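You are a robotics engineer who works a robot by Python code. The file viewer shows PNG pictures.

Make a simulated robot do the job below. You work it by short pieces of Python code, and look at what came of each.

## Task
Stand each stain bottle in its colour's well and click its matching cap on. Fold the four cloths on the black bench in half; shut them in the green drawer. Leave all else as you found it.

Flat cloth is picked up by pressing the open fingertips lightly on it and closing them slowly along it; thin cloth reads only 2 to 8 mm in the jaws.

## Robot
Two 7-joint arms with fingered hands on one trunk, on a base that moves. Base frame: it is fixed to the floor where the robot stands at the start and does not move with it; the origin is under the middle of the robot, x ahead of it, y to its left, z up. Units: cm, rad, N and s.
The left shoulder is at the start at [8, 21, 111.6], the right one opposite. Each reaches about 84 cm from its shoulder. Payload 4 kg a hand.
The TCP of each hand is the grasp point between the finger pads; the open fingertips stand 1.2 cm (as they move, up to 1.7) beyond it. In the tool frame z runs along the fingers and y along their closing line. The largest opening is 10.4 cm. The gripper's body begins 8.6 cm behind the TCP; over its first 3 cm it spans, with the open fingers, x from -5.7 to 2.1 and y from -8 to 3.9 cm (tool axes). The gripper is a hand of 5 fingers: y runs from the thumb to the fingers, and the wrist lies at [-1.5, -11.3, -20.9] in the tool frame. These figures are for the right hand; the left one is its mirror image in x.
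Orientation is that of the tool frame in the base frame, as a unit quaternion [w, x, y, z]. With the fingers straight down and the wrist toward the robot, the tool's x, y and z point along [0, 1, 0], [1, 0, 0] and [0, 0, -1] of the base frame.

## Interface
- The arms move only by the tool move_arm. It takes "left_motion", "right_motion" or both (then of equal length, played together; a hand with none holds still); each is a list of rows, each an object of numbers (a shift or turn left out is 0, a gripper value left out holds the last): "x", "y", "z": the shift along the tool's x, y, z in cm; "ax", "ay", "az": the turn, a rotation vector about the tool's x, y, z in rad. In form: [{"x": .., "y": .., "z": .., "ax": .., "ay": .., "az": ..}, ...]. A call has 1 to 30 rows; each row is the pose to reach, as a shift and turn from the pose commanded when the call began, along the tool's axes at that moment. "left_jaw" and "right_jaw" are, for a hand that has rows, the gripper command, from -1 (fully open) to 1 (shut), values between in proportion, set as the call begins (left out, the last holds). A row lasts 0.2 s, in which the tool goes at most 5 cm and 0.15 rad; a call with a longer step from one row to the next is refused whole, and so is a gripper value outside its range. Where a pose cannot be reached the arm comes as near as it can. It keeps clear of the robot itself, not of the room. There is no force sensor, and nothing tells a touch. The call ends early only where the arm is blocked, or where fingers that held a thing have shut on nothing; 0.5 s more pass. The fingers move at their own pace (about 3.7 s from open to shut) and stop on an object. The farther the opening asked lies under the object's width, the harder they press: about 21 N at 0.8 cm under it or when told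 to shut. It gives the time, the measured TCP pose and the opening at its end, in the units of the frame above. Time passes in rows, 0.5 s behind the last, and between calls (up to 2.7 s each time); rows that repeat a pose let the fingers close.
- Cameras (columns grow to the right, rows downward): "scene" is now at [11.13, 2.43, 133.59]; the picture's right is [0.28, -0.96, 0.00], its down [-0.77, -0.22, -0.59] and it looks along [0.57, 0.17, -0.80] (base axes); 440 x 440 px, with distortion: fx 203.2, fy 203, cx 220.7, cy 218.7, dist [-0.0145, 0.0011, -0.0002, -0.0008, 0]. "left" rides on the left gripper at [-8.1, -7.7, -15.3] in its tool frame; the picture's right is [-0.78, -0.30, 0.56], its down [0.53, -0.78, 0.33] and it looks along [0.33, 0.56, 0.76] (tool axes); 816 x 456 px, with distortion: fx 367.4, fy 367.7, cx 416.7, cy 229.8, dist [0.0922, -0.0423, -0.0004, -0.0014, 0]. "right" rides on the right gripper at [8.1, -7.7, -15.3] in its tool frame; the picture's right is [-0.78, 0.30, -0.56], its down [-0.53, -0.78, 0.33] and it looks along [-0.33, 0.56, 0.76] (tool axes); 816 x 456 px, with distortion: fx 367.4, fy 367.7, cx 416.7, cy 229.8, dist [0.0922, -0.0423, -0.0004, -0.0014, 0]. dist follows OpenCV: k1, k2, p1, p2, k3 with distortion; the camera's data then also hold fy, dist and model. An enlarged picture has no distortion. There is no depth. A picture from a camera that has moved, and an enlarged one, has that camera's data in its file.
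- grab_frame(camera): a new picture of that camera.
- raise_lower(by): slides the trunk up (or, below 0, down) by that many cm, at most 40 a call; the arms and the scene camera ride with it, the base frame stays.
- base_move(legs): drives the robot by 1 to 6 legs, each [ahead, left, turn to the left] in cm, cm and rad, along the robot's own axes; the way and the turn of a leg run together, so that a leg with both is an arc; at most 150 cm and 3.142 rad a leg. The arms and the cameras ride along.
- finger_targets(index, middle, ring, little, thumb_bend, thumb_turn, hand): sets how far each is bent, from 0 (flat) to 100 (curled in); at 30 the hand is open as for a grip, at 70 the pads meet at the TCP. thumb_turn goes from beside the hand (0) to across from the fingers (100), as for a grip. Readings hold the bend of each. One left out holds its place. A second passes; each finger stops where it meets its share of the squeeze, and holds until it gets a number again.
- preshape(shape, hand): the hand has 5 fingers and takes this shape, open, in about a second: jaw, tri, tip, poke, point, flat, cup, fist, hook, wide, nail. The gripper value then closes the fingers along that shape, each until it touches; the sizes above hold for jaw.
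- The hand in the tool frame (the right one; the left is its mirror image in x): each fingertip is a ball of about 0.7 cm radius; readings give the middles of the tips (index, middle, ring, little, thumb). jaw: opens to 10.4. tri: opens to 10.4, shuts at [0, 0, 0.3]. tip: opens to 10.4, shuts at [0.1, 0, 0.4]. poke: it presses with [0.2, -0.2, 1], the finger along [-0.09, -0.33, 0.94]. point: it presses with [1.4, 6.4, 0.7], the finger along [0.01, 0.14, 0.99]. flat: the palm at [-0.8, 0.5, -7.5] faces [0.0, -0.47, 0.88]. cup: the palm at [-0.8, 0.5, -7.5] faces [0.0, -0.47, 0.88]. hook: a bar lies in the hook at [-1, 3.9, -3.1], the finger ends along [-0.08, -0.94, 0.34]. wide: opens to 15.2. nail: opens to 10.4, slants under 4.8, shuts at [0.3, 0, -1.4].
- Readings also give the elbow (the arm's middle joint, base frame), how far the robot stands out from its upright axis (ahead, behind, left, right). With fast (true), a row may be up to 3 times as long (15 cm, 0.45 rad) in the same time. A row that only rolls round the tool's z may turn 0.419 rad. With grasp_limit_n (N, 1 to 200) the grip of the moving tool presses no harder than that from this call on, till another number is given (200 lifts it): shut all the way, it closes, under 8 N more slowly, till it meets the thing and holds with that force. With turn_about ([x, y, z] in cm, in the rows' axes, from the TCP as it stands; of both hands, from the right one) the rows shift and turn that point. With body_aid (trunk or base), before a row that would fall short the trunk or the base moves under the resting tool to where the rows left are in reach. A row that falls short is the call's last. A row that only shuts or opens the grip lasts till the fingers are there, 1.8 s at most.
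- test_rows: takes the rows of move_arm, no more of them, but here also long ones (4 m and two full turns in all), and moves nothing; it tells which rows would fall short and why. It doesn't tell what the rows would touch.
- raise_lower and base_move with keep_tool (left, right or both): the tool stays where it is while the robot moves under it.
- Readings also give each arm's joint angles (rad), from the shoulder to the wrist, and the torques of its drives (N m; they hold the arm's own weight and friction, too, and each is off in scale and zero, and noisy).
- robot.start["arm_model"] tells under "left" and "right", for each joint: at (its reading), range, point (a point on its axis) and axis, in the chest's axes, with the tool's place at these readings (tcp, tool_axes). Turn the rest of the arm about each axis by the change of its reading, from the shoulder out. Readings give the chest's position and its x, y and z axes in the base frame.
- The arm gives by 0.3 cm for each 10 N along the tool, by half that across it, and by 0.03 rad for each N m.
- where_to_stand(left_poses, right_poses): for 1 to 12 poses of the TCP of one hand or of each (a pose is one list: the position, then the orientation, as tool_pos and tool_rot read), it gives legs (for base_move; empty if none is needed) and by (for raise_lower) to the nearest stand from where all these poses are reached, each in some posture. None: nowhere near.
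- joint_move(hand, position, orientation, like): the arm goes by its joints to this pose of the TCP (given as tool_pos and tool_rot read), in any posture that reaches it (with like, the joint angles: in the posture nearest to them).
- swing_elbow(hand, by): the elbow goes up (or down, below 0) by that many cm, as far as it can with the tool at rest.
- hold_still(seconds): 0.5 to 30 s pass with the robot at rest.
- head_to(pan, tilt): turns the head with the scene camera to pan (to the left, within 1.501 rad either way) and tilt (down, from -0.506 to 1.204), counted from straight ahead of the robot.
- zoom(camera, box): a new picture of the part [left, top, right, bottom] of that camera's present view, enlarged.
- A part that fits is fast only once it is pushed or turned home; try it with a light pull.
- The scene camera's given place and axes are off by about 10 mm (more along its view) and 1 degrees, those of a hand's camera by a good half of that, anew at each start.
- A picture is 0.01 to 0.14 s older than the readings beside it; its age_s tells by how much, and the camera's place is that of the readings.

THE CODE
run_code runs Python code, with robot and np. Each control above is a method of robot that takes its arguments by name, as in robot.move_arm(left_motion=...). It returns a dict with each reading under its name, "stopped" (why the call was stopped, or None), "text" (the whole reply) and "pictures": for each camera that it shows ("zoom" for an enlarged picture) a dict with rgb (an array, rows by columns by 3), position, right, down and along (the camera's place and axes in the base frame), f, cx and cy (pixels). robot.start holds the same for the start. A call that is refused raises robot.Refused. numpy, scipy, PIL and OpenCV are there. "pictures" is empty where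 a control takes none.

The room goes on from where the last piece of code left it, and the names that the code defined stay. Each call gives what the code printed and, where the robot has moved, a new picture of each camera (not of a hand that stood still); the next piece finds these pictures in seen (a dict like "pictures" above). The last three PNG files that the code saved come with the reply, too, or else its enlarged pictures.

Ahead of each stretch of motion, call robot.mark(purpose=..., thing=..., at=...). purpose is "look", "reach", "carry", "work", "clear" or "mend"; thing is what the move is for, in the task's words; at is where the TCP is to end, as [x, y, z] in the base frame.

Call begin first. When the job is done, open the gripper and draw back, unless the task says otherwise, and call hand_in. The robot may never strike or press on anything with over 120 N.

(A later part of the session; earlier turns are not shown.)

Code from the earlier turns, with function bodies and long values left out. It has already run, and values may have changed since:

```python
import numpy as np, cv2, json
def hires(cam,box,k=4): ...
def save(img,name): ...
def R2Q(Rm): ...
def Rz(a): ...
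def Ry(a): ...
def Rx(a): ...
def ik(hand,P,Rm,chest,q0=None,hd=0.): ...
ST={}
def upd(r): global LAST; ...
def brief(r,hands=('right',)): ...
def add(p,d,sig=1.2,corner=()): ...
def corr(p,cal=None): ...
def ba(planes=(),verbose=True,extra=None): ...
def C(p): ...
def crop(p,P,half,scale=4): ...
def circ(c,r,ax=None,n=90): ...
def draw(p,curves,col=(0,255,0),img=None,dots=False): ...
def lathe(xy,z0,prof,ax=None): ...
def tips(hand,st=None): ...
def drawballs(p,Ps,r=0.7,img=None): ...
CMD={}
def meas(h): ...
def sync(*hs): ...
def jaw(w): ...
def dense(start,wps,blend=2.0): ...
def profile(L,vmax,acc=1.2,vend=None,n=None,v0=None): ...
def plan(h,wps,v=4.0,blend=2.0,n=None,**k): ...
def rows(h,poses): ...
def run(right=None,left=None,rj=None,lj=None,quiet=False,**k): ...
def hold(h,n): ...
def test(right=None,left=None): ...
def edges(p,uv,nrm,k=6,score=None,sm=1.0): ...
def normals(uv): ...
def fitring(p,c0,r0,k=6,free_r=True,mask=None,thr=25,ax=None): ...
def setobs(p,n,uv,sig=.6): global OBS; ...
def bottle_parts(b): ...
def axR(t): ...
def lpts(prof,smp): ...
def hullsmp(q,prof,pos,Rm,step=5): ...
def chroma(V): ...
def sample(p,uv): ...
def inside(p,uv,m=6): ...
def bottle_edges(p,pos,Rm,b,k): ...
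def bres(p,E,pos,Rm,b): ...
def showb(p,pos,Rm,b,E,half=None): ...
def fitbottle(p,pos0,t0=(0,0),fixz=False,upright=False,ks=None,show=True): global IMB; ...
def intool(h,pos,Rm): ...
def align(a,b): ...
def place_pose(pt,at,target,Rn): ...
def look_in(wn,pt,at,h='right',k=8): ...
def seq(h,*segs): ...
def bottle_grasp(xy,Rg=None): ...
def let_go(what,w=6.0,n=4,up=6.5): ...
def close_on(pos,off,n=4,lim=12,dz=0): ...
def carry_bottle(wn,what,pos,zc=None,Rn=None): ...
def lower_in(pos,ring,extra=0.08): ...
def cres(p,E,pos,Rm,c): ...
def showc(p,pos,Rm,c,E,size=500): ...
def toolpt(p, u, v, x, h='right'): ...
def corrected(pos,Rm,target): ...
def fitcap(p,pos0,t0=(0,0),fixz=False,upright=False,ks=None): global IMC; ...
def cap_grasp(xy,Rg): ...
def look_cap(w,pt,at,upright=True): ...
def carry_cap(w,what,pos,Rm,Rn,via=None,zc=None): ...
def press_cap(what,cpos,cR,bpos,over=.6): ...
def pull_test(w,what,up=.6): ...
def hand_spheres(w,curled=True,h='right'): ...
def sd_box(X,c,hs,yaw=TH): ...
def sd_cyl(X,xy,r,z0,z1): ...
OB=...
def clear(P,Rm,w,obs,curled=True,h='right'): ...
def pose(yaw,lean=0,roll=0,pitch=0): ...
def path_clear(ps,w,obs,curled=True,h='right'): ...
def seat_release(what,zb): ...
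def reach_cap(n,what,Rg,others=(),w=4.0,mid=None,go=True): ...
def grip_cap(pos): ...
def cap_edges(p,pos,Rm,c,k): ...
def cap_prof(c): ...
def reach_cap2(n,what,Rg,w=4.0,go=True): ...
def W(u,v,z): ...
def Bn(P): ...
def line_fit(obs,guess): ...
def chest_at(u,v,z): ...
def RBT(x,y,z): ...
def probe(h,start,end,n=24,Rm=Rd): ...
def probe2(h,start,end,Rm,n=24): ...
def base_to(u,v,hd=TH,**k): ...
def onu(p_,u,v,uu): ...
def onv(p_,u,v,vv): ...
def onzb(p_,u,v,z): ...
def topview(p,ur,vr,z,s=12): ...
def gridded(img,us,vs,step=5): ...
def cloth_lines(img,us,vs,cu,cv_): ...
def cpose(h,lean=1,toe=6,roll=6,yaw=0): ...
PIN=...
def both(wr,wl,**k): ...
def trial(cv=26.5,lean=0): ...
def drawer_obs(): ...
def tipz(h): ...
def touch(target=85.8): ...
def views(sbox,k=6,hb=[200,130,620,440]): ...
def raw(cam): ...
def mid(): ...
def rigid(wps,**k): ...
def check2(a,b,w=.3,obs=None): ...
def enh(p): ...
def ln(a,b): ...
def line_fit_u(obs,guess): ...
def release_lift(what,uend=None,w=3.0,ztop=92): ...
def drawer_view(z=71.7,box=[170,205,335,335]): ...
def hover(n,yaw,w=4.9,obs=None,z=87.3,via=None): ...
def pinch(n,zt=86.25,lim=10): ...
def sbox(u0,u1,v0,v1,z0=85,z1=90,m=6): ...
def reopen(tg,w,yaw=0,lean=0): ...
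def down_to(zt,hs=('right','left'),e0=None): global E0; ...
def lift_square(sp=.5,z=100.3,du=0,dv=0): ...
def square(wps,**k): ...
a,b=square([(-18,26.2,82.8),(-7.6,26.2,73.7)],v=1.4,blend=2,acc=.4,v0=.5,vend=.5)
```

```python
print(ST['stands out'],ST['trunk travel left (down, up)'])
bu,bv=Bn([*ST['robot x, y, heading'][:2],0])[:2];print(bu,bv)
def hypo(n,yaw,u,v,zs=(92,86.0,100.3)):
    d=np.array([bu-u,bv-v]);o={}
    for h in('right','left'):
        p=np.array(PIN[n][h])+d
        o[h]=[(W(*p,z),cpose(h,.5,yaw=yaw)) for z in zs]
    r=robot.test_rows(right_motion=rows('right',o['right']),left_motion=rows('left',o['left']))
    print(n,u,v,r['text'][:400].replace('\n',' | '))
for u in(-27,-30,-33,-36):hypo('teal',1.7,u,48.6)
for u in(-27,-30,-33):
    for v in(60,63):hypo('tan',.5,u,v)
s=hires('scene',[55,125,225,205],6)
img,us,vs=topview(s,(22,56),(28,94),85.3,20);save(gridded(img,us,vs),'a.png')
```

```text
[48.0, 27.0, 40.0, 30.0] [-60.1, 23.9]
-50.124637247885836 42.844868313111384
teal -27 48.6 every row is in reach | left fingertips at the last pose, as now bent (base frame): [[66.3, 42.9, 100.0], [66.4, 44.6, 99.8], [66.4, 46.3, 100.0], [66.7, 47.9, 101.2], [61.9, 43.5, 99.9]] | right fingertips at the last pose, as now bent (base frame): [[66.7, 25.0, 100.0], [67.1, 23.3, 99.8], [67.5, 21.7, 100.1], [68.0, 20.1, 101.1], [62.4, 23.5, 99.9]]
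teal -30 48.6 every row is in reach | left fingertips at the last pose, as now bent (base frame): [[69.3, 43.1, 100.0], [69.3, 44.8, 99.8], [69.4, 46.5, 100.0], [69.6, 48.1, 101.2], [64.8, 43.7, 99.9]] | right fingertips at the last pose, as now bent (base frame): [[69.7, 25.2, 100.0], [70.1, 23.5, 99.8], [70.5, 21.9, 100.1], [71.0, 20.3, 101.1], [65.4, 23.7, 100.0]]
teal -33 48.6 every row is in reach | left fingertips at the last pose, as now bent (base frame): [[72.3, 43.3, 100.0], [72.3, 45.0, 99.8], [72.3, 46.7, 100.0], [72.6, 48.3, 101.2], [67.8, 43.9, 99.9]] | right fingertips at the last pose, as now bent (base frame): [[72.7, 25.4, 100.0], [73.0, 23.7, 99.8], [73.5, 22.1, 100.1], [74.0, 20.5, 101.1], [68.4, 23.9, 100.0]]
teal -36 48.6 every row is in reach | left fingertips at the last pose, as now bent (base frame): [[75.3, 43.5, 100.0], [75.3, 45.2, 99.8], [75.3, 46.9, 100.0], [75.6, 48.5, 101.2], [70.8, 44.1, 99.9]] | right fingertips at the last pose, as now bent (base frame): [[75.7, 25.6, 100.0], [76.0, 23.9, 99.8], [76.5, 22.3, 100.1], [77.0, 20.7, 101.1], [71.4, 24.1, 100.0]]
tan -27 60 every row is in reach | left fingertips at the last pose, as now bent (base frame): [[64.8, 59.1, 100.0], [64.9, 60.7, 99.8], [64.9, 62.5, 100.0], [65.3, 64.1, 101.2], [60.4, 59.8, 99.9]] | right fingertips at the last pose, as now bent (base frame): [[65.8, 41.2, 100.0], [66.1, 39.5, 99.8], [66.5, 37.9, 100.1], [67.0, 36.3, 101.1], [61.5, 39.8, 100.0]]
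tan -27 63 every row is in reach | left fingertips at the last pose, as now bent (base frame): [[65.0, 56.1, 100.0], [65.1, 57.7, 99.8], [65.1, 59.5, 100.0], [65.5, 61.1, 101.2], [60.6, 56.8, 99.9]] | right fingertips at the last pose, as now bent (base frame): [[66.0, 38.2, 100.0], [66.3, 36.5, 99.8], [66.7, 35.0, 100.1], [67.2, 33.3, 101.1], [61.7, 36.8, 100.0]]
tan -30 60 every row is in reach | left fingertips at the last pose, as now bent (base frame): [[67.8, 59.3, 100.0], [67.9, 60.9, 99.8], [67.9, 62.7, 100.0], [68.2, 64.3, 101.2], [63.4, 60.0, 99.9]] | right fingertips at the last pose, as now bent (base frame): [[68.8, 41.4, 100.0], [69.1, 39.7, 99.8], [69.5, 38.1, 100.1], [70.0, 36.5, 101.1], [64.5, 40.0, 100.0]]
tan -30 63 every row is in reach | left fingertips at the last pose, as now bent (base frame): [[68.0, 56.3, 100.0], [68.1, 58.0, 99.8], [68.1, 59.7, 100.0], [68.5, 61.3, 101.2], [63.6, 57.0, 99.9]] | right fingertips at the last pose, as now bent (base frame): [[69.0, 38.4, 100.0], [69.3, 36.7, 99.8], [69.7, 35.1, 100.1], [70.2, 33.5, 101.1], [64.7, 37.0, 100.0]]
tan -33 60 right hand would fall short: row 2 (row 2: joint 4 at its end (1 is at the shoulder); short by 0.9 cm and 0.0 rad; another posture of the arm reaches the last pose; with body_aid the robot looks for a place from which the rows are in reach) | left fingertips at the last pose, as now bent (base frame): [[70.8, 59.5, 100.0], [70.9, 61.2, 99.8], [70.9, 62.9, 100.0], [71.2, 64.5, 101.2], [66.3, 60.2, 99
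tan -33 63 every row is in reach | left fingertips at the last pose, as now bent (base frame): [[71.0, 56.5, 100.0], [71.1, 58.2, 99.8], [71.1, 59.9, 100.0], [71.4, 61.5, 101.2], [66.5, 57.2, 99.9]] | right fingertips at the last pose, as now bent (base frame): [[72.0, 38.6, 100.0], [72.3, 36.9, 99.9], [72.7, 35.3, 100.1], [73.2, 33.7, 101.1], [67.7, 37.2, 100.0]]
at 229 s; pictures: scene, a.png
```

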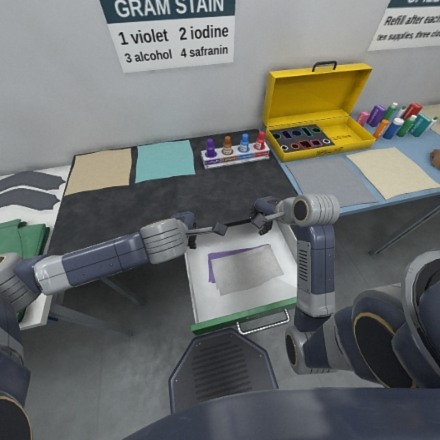

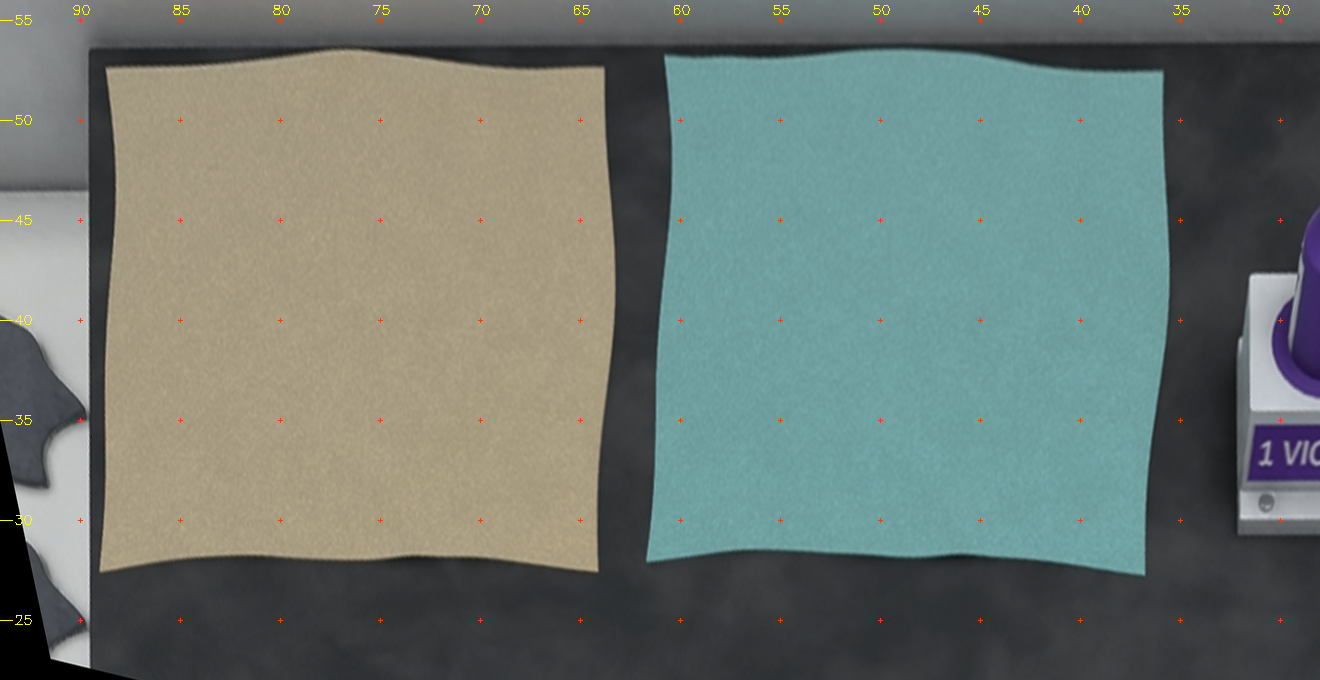

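```python
hypo('teal',1.7,-32,42.8)
robot.mark(purpose='reach',thing='teal cloth',at=W(*PIN['teal']['right'],86.1).tolist())
r=base_to(-32,42.8)
print(r['text'][:300])
print(mid())
```

```text
teal -32 42.8 every row is in reach | left fingertips at the last pose, as now bent (base frame): [[70.9, 49.0, 100.0], [71.0, 50.7, 99.8], [71.0, 52.4, 100.0], [71.2, 54.0, 101.2], [66.4, 49.6, 99.9]] | right fingertips at the last pose, as now bent (base frame): [[71.3, 31.1, 100.0], [71.7, 29.4, 99.8], [72.1, 27.8, 100.1], [72.6, 26.2, 101.1], [67.0, 29.6, 100.0]]
base [-32.16  42.53] 0.067 None t 231.1
t: 231.1
left_tool_pos: [57.56, 32.27, 91.95]
left_tool_rot: [0.039, 0.721, 0.691, -0.033]
left_gripper_width: 2.9
left_shape: jaw
left_bend: [58.0, 58.0, 59.0, 59.0, 59.0, 100.0]
left_fingertips: [[-0.58, 2.16, 0.42], [1.03, 2.24, 0.45], [2.87, 2.22, -0.1], [4.27, 2.44, -1.31], [-0.08, -2.27, 0.33]
[10.2  31.82 91.96]
at 231 s; pictures: scene, right, left
```

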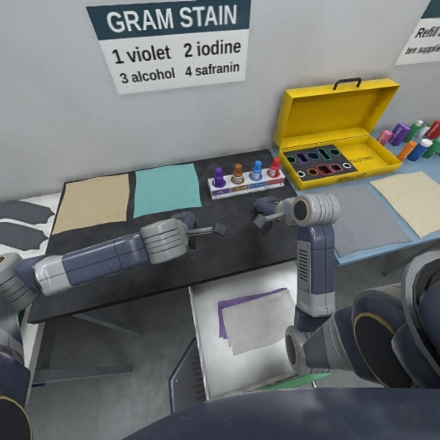

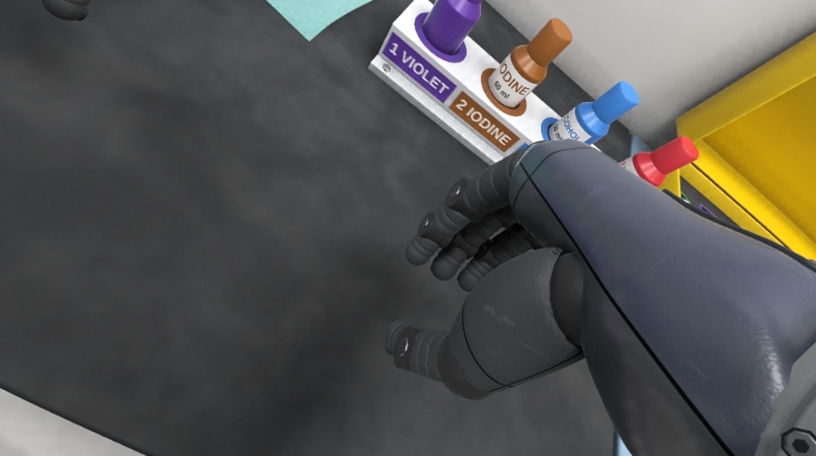

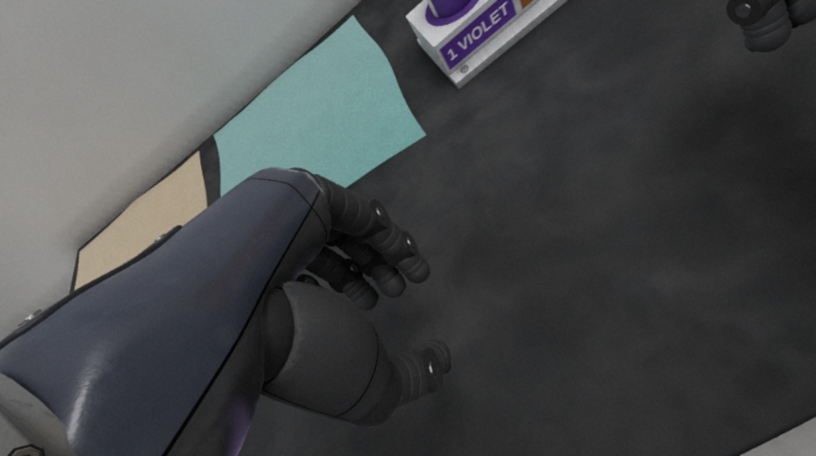

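```python
s=hires('scene',sbox(24,55,28,92,85,86),6)
img,us,vs=topview(s,(22,56),(24,66),85.3,20);g1=gridded(img,us,vs)
l=hires('left',[190,0,480,220],3)
img2,us,vs=topview(l,(22,56),(24,66),85.3,20);g2=gridded(img2,us,vs)
save(np.hstack([g1,g2]),'a.png')
def edges(img,us,vs,vv,hue):
    hsv=cv2.cvtColor(img,cv2.COLOR_RGB2HSV).astype(int)
    m=(abs(hsv[...,0]-hue)<14)&(hsv[...,1]>35)&(hsv[...,2]>70)
    for v in vv:
        j=np.argmin(abs(vs-v));i=np.where(m[:,j-2:j+3].mean(1)>.5)[0]
        if len(i):print(v,round(us[i.max()],2),round(us[i.min()],2),'mid',round((us[i.max()]+us[i.min()])/2,2))
edges(img,us,vs,[37.5,38.8,41,48,56,58.4,60],89);print();edges(img2,us,vs,[37.5,38.8,41,48],89)
print(PIN)
```

```text
37.5 27.3 52.5 mid 39.9
38.8 27.5 52.5 mid 40.0
41 27.9 52.65 mid 40.28
48 25.2 53.6 mid 39.4
56 28.55 53.15 mid 40.85
58.4 28.35 53.2 mid 40.78
60 28.1 53.25 mid 40.68

37.5 27.3 52.45 mid 39.88
38.8 27.5 52.45 mid 39.98
41 27.85 52.6 mid 40.23
48 32.4 53.55 mid 42.98
{'purple': {'right': (13.08, 38.7), 'left': (13.78, 58.3)}, 'white': {'right': (13.2, 66.4), 'left': (13.45, 86.0)}, 'teal': {'right': (40.05, 38.8), 'left': (40.8, 58.4)}, 'tan': {'right': (40.2, 66.5), 'left': (40.42, 86.1)}}
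at 231 s; pictures: a.png
```

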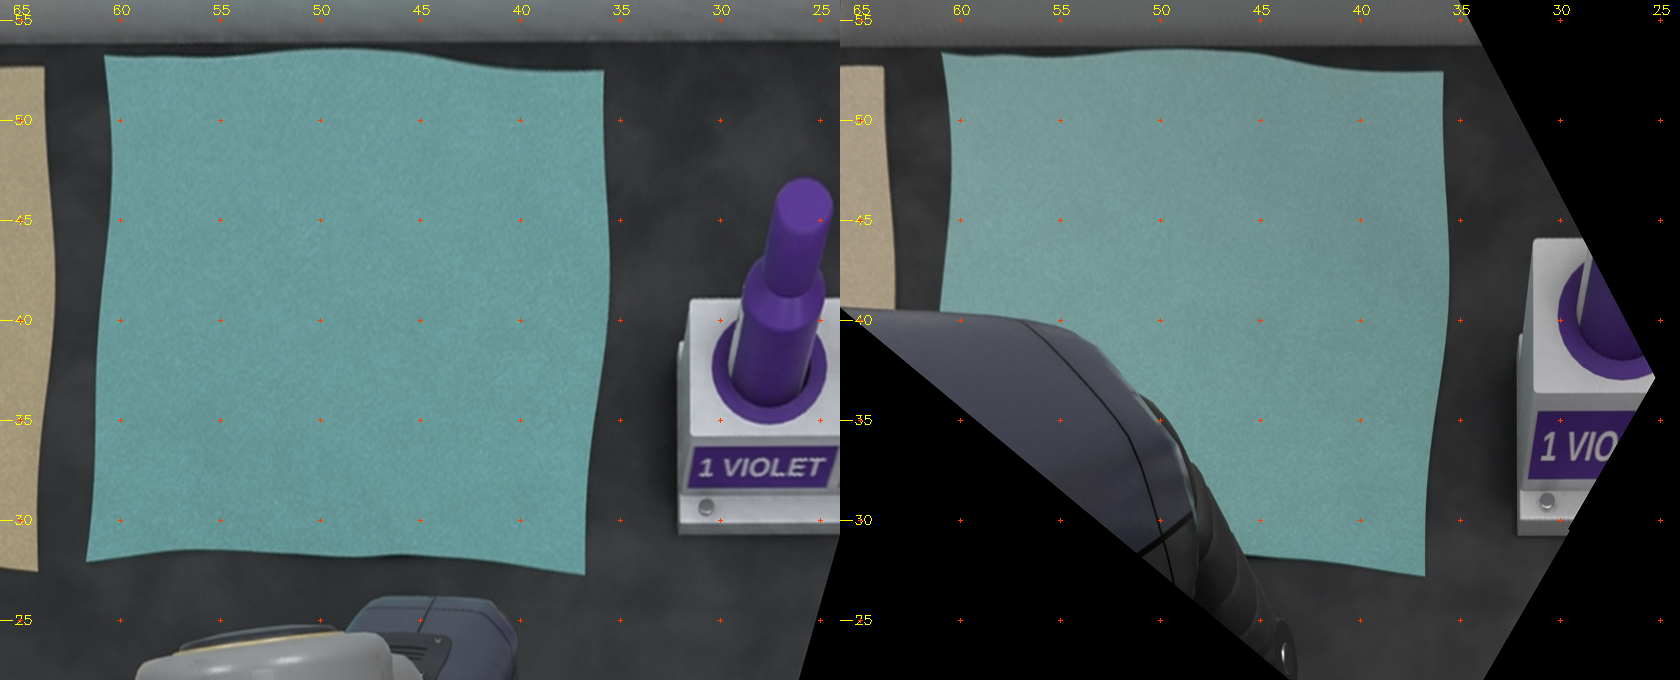

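```python
yaw=1.8
RR,RL=cpose('right',0,yaw=yaw),cpose('left',0,yaw=yaw)
P_=PIN['teal']
a,b=both([(W(27,37.5,93),RR),(W(*P_['right'],91),RR),(W(*P_['right'],87.3),cpose('right',.5,yaw=yaw))],[(W(27.6,57.1,93),RL),(W(*P_['left'],91),RL),(W(*P_['left'],87.3),cpose('left',.5,yaw=yaw))],v=3.6,blend=5,v0=1,vend=.5)
ob=drawer_obs();ob.update({k:OB[k] for k in('wall','rack','b1','b2')})
c,ok=check2(a,b,7.0,ob);print(c,ok)
assert ok and c>.8
run(a,b,rj=jaw(7.0),lj=jaw(7.0));print(Bn(tips('right')),Bn(tips('left')))
views(sbox(24,55,28,66,85,95))
```

```text
{'bench': 1.0, 'b1': 2.4} {'bench': 1.0}
every row is in reach 14
1.0 True
right err [ 0.07 -0.02 -0.01] [-0.16  0.01  0.06] rows 14
left err [ 0.04  0.04 -0.08] [-0.08 -0.03  0.01] rows 14
t 234.9 stopped None base [15.11, 30.05, 0.067] chest [15.78, 30.24, 122.56]
right [87.49, 31.21, 87.29] [-0.033, 0.63, 0.775, 0.039] w 7.01 bend [43.0, 43.0, 43.0, 43.0, 44.0, 99.0] 
  tips [[0.67, 4.19, 0.45], [-1.06, 4.23, 0.38], [-2.72, 4.28, 0.1], [-4.23, 4.41, -1.31], [0.0, -4.29, 0.33]] 
  q [-0.211, 0.995, -0.054, 0.623, 0.066, -0.942, 0.127] elbow [47.8, 16.1, 104.6] tau [0.58, 16.14, 0.66, 5.96, 0.1, 0.9, -0.01]
left [86.88, 50.88, 87.22] [0.044, 0.708, 0.704, -0.03] w 6.98 bend [43.0, 43.0, 43.0, 46.0, 44.0, 99.0] 
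  tips [[-0.54, 4.25, 0.43], [1.06, 4.18, 0.35], [2.75, 4.23, 0.04], [4.24, 4.22, -1.32], [0.01, -4.3, 0.28]] 
  q [0.356, 1.22, -1.403, 0.712, 1.075, -0.745, 0.389] elbow [46.8, 64.9, 111.9] tau [-0.02, 17.89, 3.64, 2.43, -0.11, 0.86, 0.02]
[[44.18 40.05 86.99]
 [44.45 38.34 86.89]
 [44.73 36.69 87.  ]
 [45.06 35.07 88.25]
 [35.87 38.22 86.88]] [[45.05 57.55 86.93]
 [45.1  59.15 86.85]
 [45.27 60.86 86.98]
 [45.35 62.48 88.17]
 [36.56 58.73 86.85]]
at 235 s; pictures: scene, right, left, b.png, a.png
```

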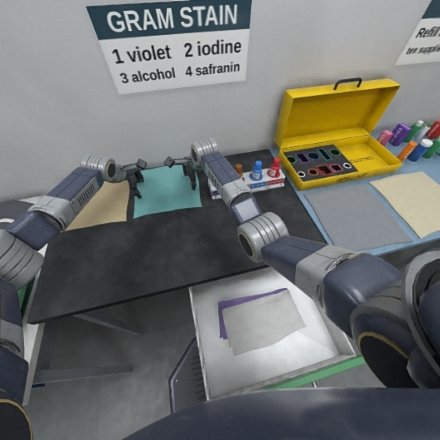

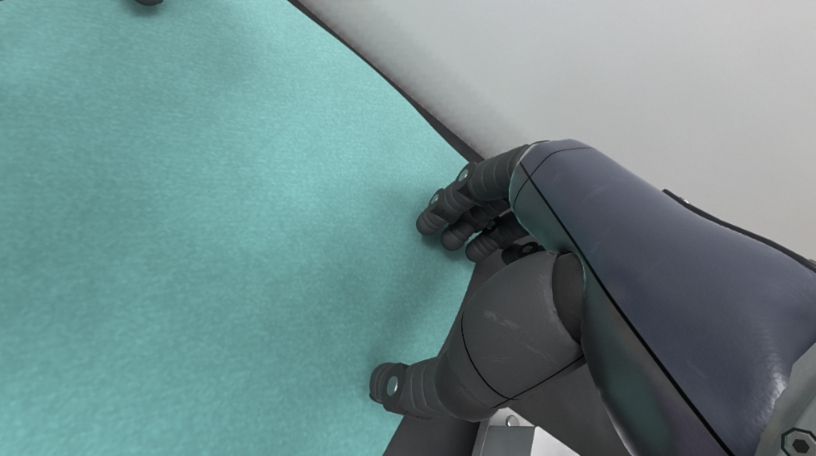

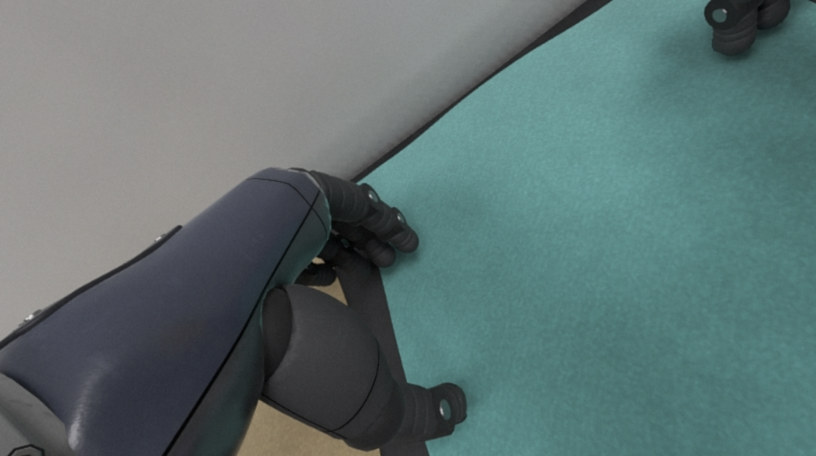

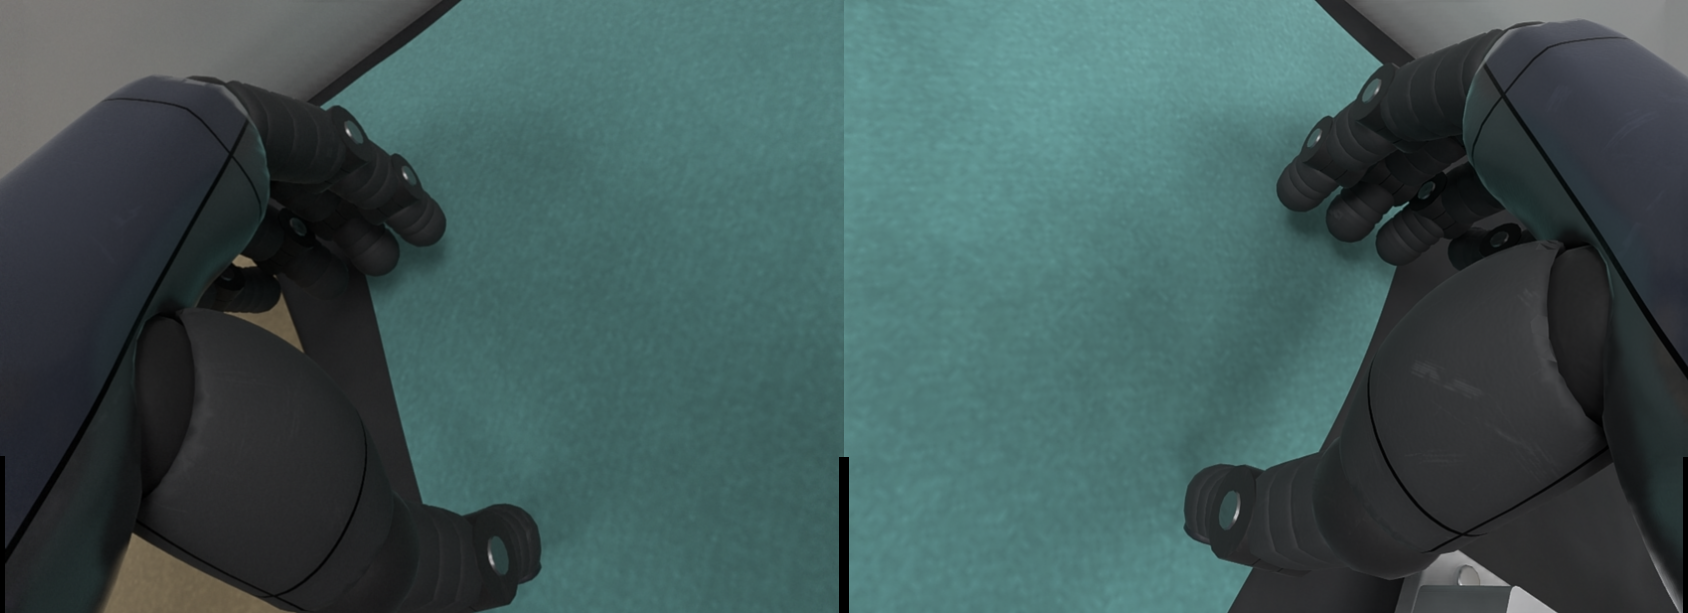

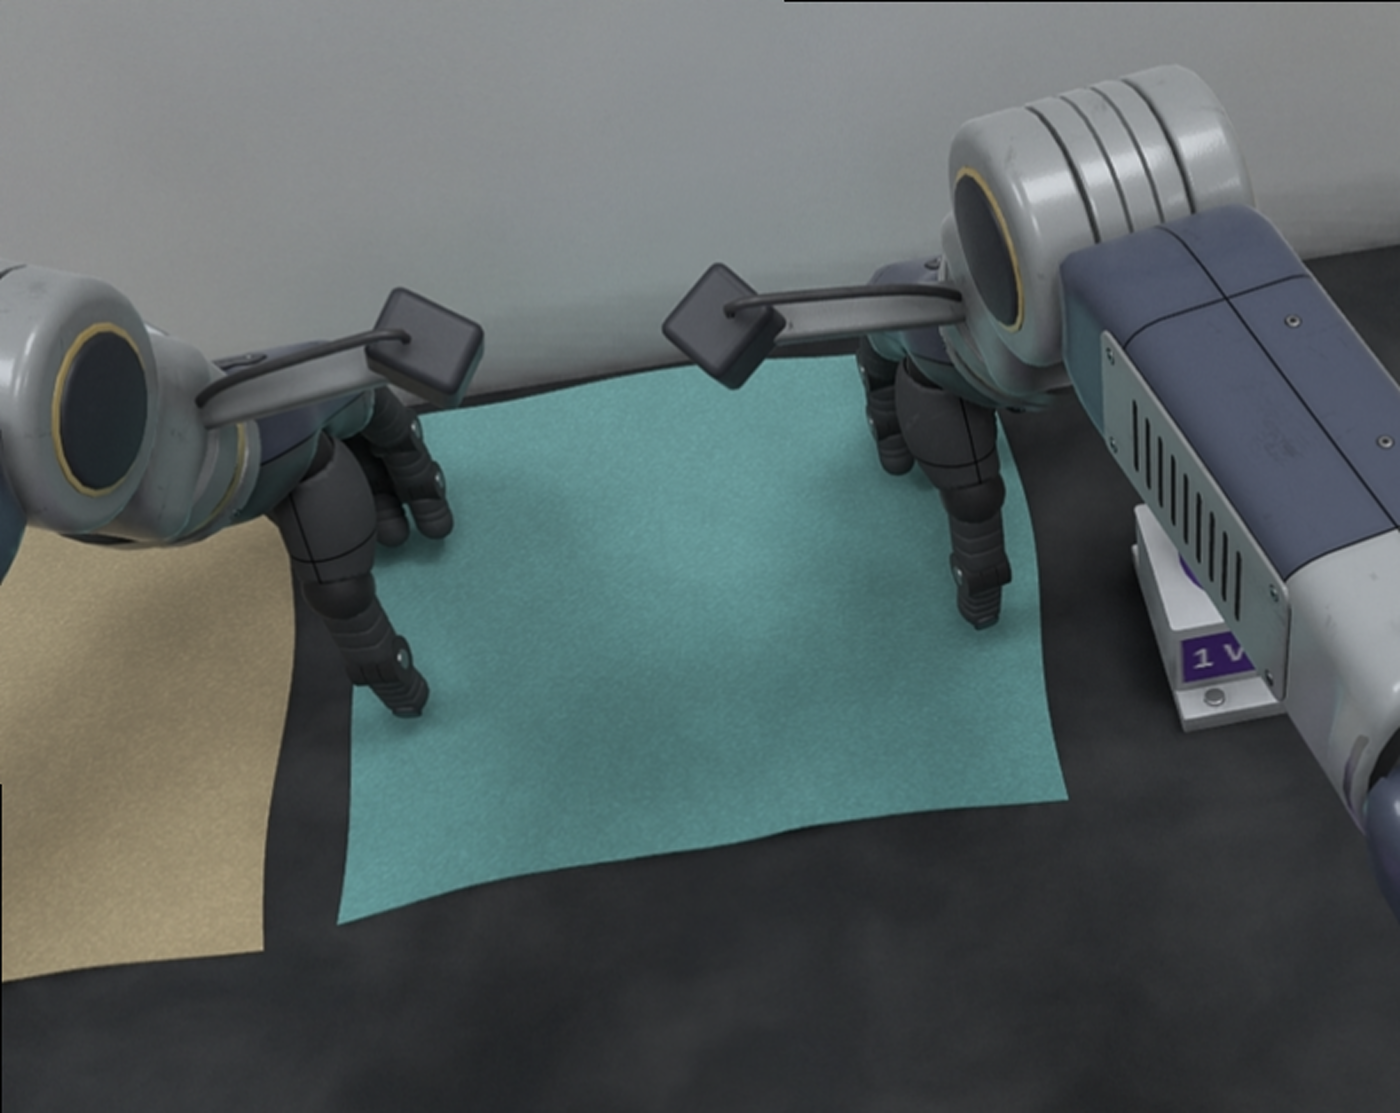

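```python
tq0={h:np.array(ST[h+'_joint torques']) for h in('right','left')}
down_to(86.1)
for h in('right','left'):print(np.array(ST[h+'_joint torques'])-tq0[h])
```

```text
right err [ 0.07 -0.01  0.17] [-0.08 -0.06  0.06] rows 3
left err [-0.01 -0.02  0.11] [-0.08 -0.03  0.01] rows 3
t 236.0 stopped None base [15.11, 30.05, 0.067] chest [15.71, 30.21, 122.57]
right [87.49, 31.22, 86.28] [-0.033, 0.63, 0.775, 0.04] w 7.03 bend [43.0, 43.0, 43.0, 43.0, 43.0, 99.0] 
  tips [[0.67, 4.19, 0.45], [-1.06, 4.23, 0.38], [-2.72, 4.28, 0.1], [-4.23, 4.41, -1.31], [0.0, -4.29, 0.33]] 
  q [-0.213, 0.993, -0.052, 0.592, 0.066, -0.908, 0.127] elbow [47.8, 16.1, 104.5] tau [-0.33, 15.39, 0.11, 4.52, 0.16, 0.79, 0.01]
left [86.83, 50.82, 86.29] [0.044, 0.708, 0.704, -0.03] w 6.96 bend [43.0, 43.0, 43.0, 46.0, 44.0, 99.0] 
  tips [[-0.54, 4.25, 0.43], [1.06, 4.18, 0.35], [2.75, 4.23, 0.04], [4.24, 4.22, -1.32], [-0.02, -4.19, 0.32]] 
  q [0.346, 1.204, -1.401, 0.689, 1.073, -0.726, 0.379] elbow [46.8, 64.5, 111.5] tau [0.02, 16.15, 2.86, 2.41, -0.06, 0.52, 0.03]
right give 0.18 [85.99 85.88 85.99 87.24 85.86]
left give 0.19 [86.   85.92 86.05 87.24 85.89]
[-0.91 -0.75 -0.55 -1.44  0.06 -0.11  0.02]
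[ 0.04 -1.74 -0.78 -0.02  0.05 -0.34  0.01]
at 236 s; pictures: scene, right, left
```

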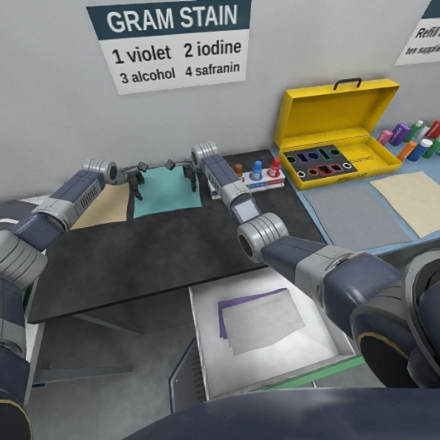

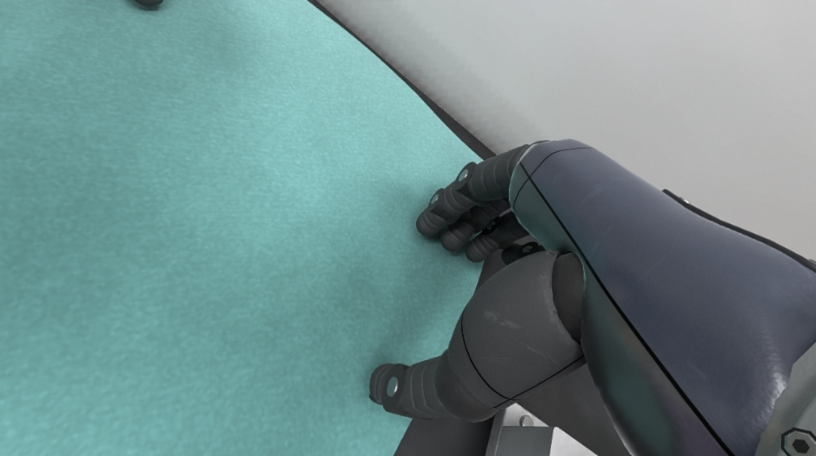

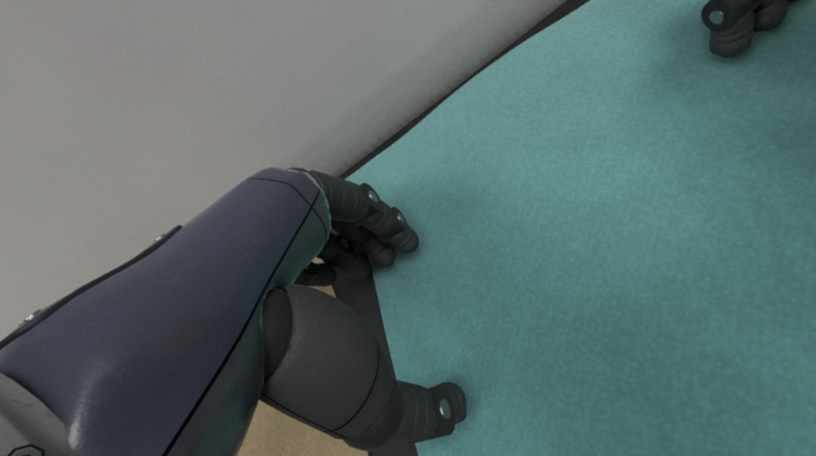

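```python
robot.mark(purpose='work',thing='teal cloth (pinch its middle line to fold it)',at=CMD['right'][0].tolist())
run(hold('right',13),hold('left',13),rj=1,lj=1,grasp_limit_n=12)
s,r_,l_=views(sbox(24,55,28,66,85,95))
img,us,vs=topview(s,(22,56),(28,68),85.3,20);save(gridded(img,us,vs),'c.png')
edges(img,us,vs,[37.5,38.8,41,48,56,58.4,60],89)
```

```text
right err [-0.04  0.02  0.12] [-0.    0.03  0.06] rows 13
left err [-0.03 -0.07  0.26] [-0.24 -0.2  -0.15] rows 13
t 242.1 stopped None base [15.11, 30.05, 0.067] chest [15.64, 30.22, 122.56]
right [87.38, 31.25, 86.23] [-0.034, 0.63, 0.775, 0.04] w 0.98 bend [70.0, 61.0, 70.0, 52.0, 66.0, 100.0] 
  tips [[0.77, 0.35, 0.36], [-1.1, 2.1, 0.25], [-2.68, 0.71, 0.1], [-4.16, 3.33, -1.21], [0.0, -1.02, 0.16]] 
  q [-0.213, 0.991, -0.052, 0.592, 0.066, -0.908, 0.127] elbow [47.8, 16.1, 104.5] tau [0.95, 15.75, 0.56, 4.93, -0.3, 0.85, -0.05]
left [86.81, 50.77, 86.44] [0.046, 0.709, 0.703, -0.03] w 0.0 bend [70.0, 71.0, 72.0, 72.0, 68.0, 100.0] 
  tips [[-0.52, 0.35, 0.39], [1.24, 0.38, 0.43], [2.73, 0.01, 0.05], [4.33, 0.18, -1.2], [-0.02, -0.93, 0.28]] 
  q [0.347, 1.204, -1.4, 0.691, 1.073, -0.726, 0.379] elbow [46.8, 64.5, 111.5] tau [0.47, 14.94, 2.29, 1.35, -0.29, 0.33, -0.07]
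37.5 29.7 38.8 mid 34.25
38.8 29.9 51.65 mid 40.78
41 30.3 51.3 mid 40.8
48 31.15 51.75 mid 41.45
56 32.45 53.95 mid 43.2
58.4 32.75 50.35 mid 41.55
60 32.75 52.75 mid 42.75
at 242 s; pictures: scene, right, left, b.png, a.png, c.png
```

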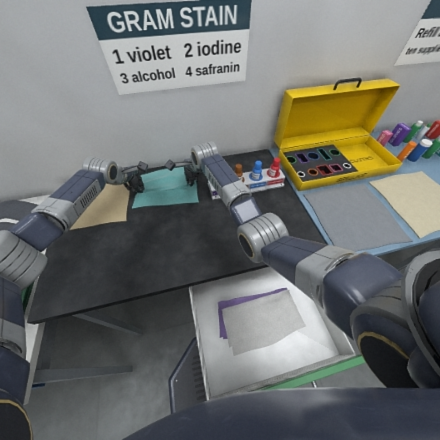

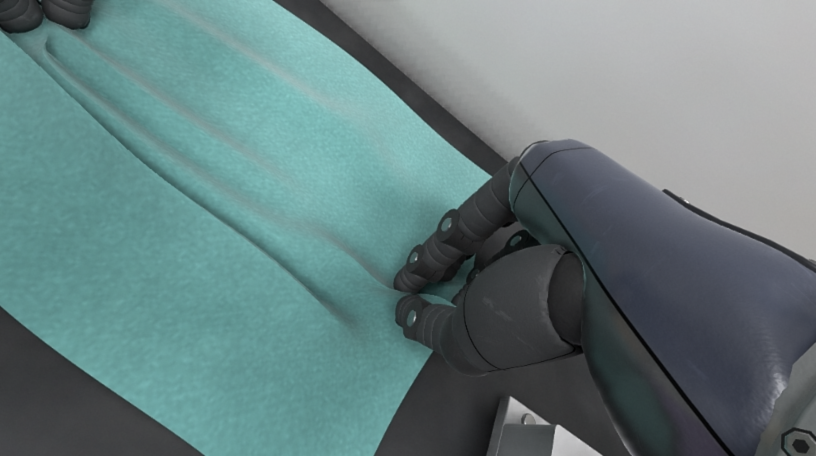

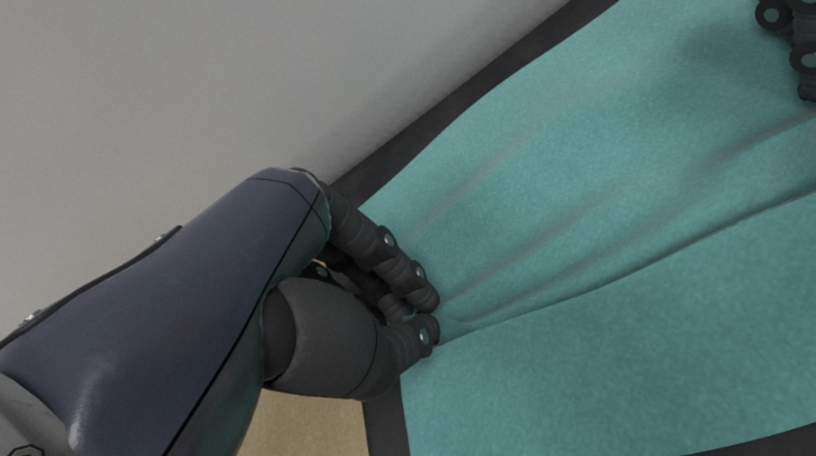

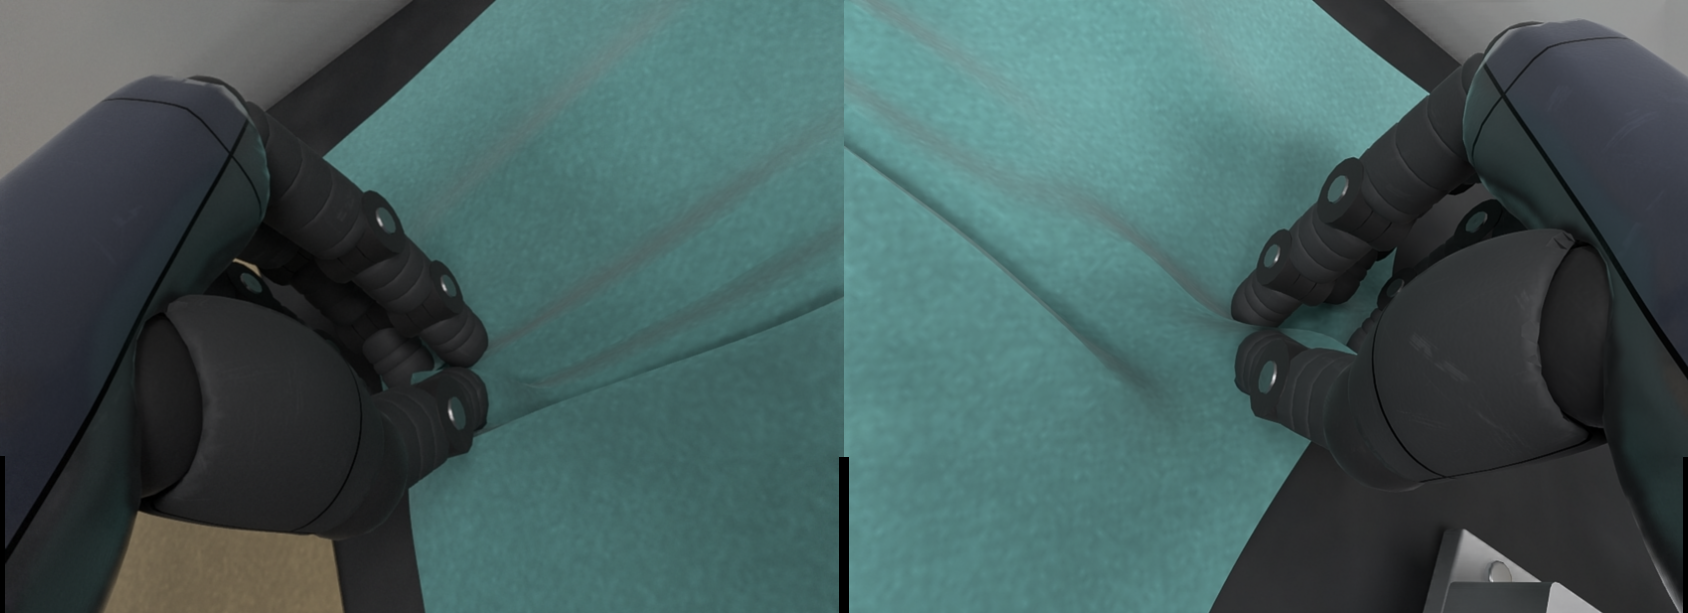

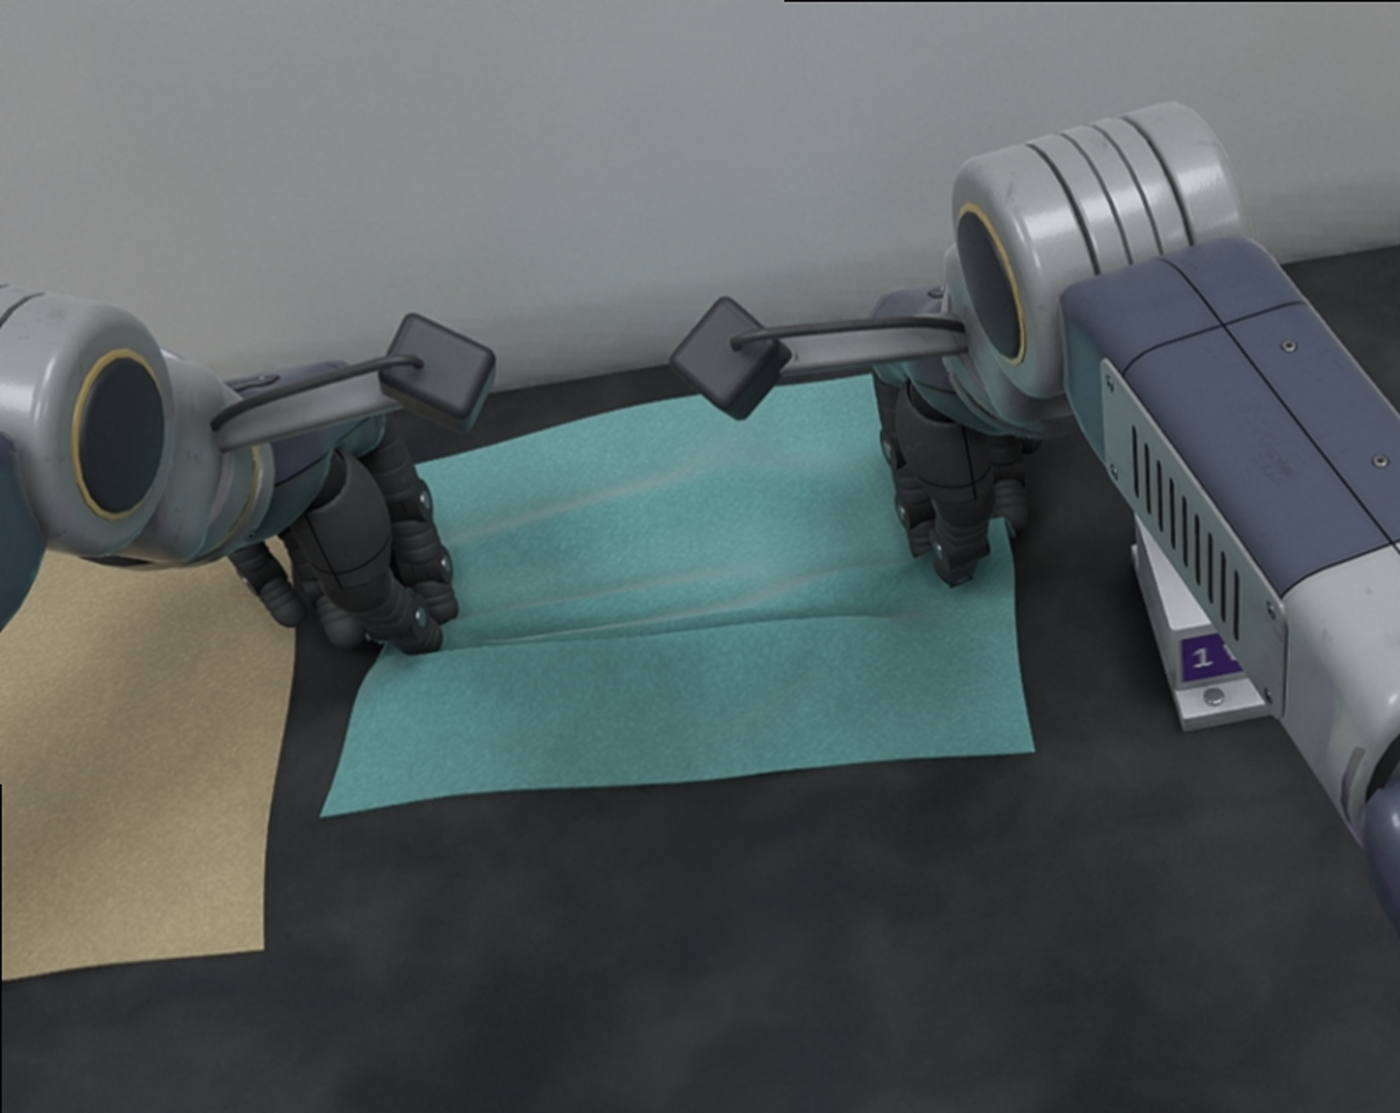

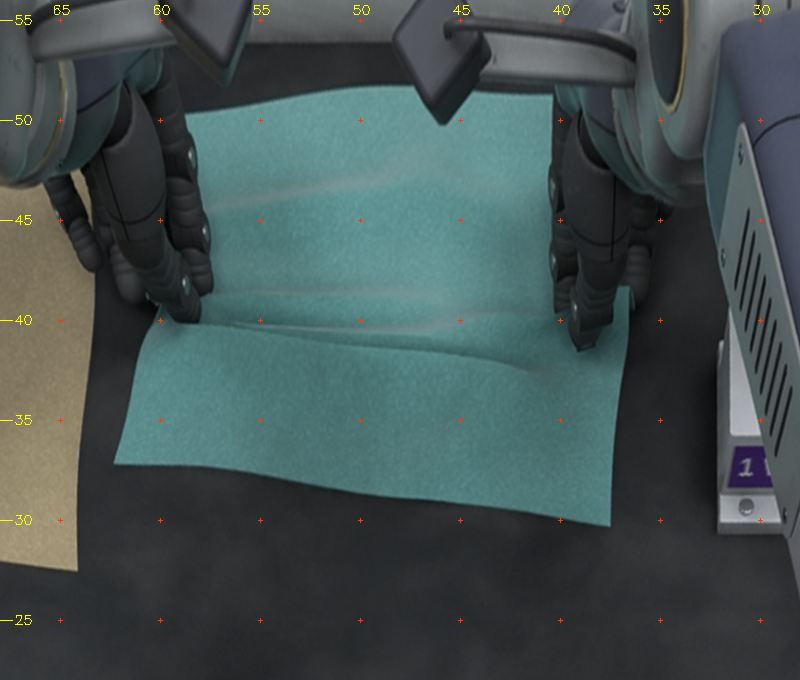

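```python
a1=hires('right',[0,0,160,120],5);a2=hires('left',[656,0,816,140],5)
a3=hires('left',[360,260,490,390],6);a4=hires('right',[326,240,486,370],6)
def fit(a,h):return cv2.resize(a,None,fx=h/a.shape[0],fy=h/a.shape[0],interpolation=cv2.INTER_CUBIC)
g=lambda x:(255*(x/255.)**.65).astype(np.uint8)
save(g(np.hstack([fit(a1['rgb'],600),fit(a2['rgb'],600)])),'a.png');save(g(np.hstack([fit(a3['rgb'],700),fit(a4['rgb'],700)])),'b.png')
```

```text
at 242 s; pictures: a.png, b.png
```

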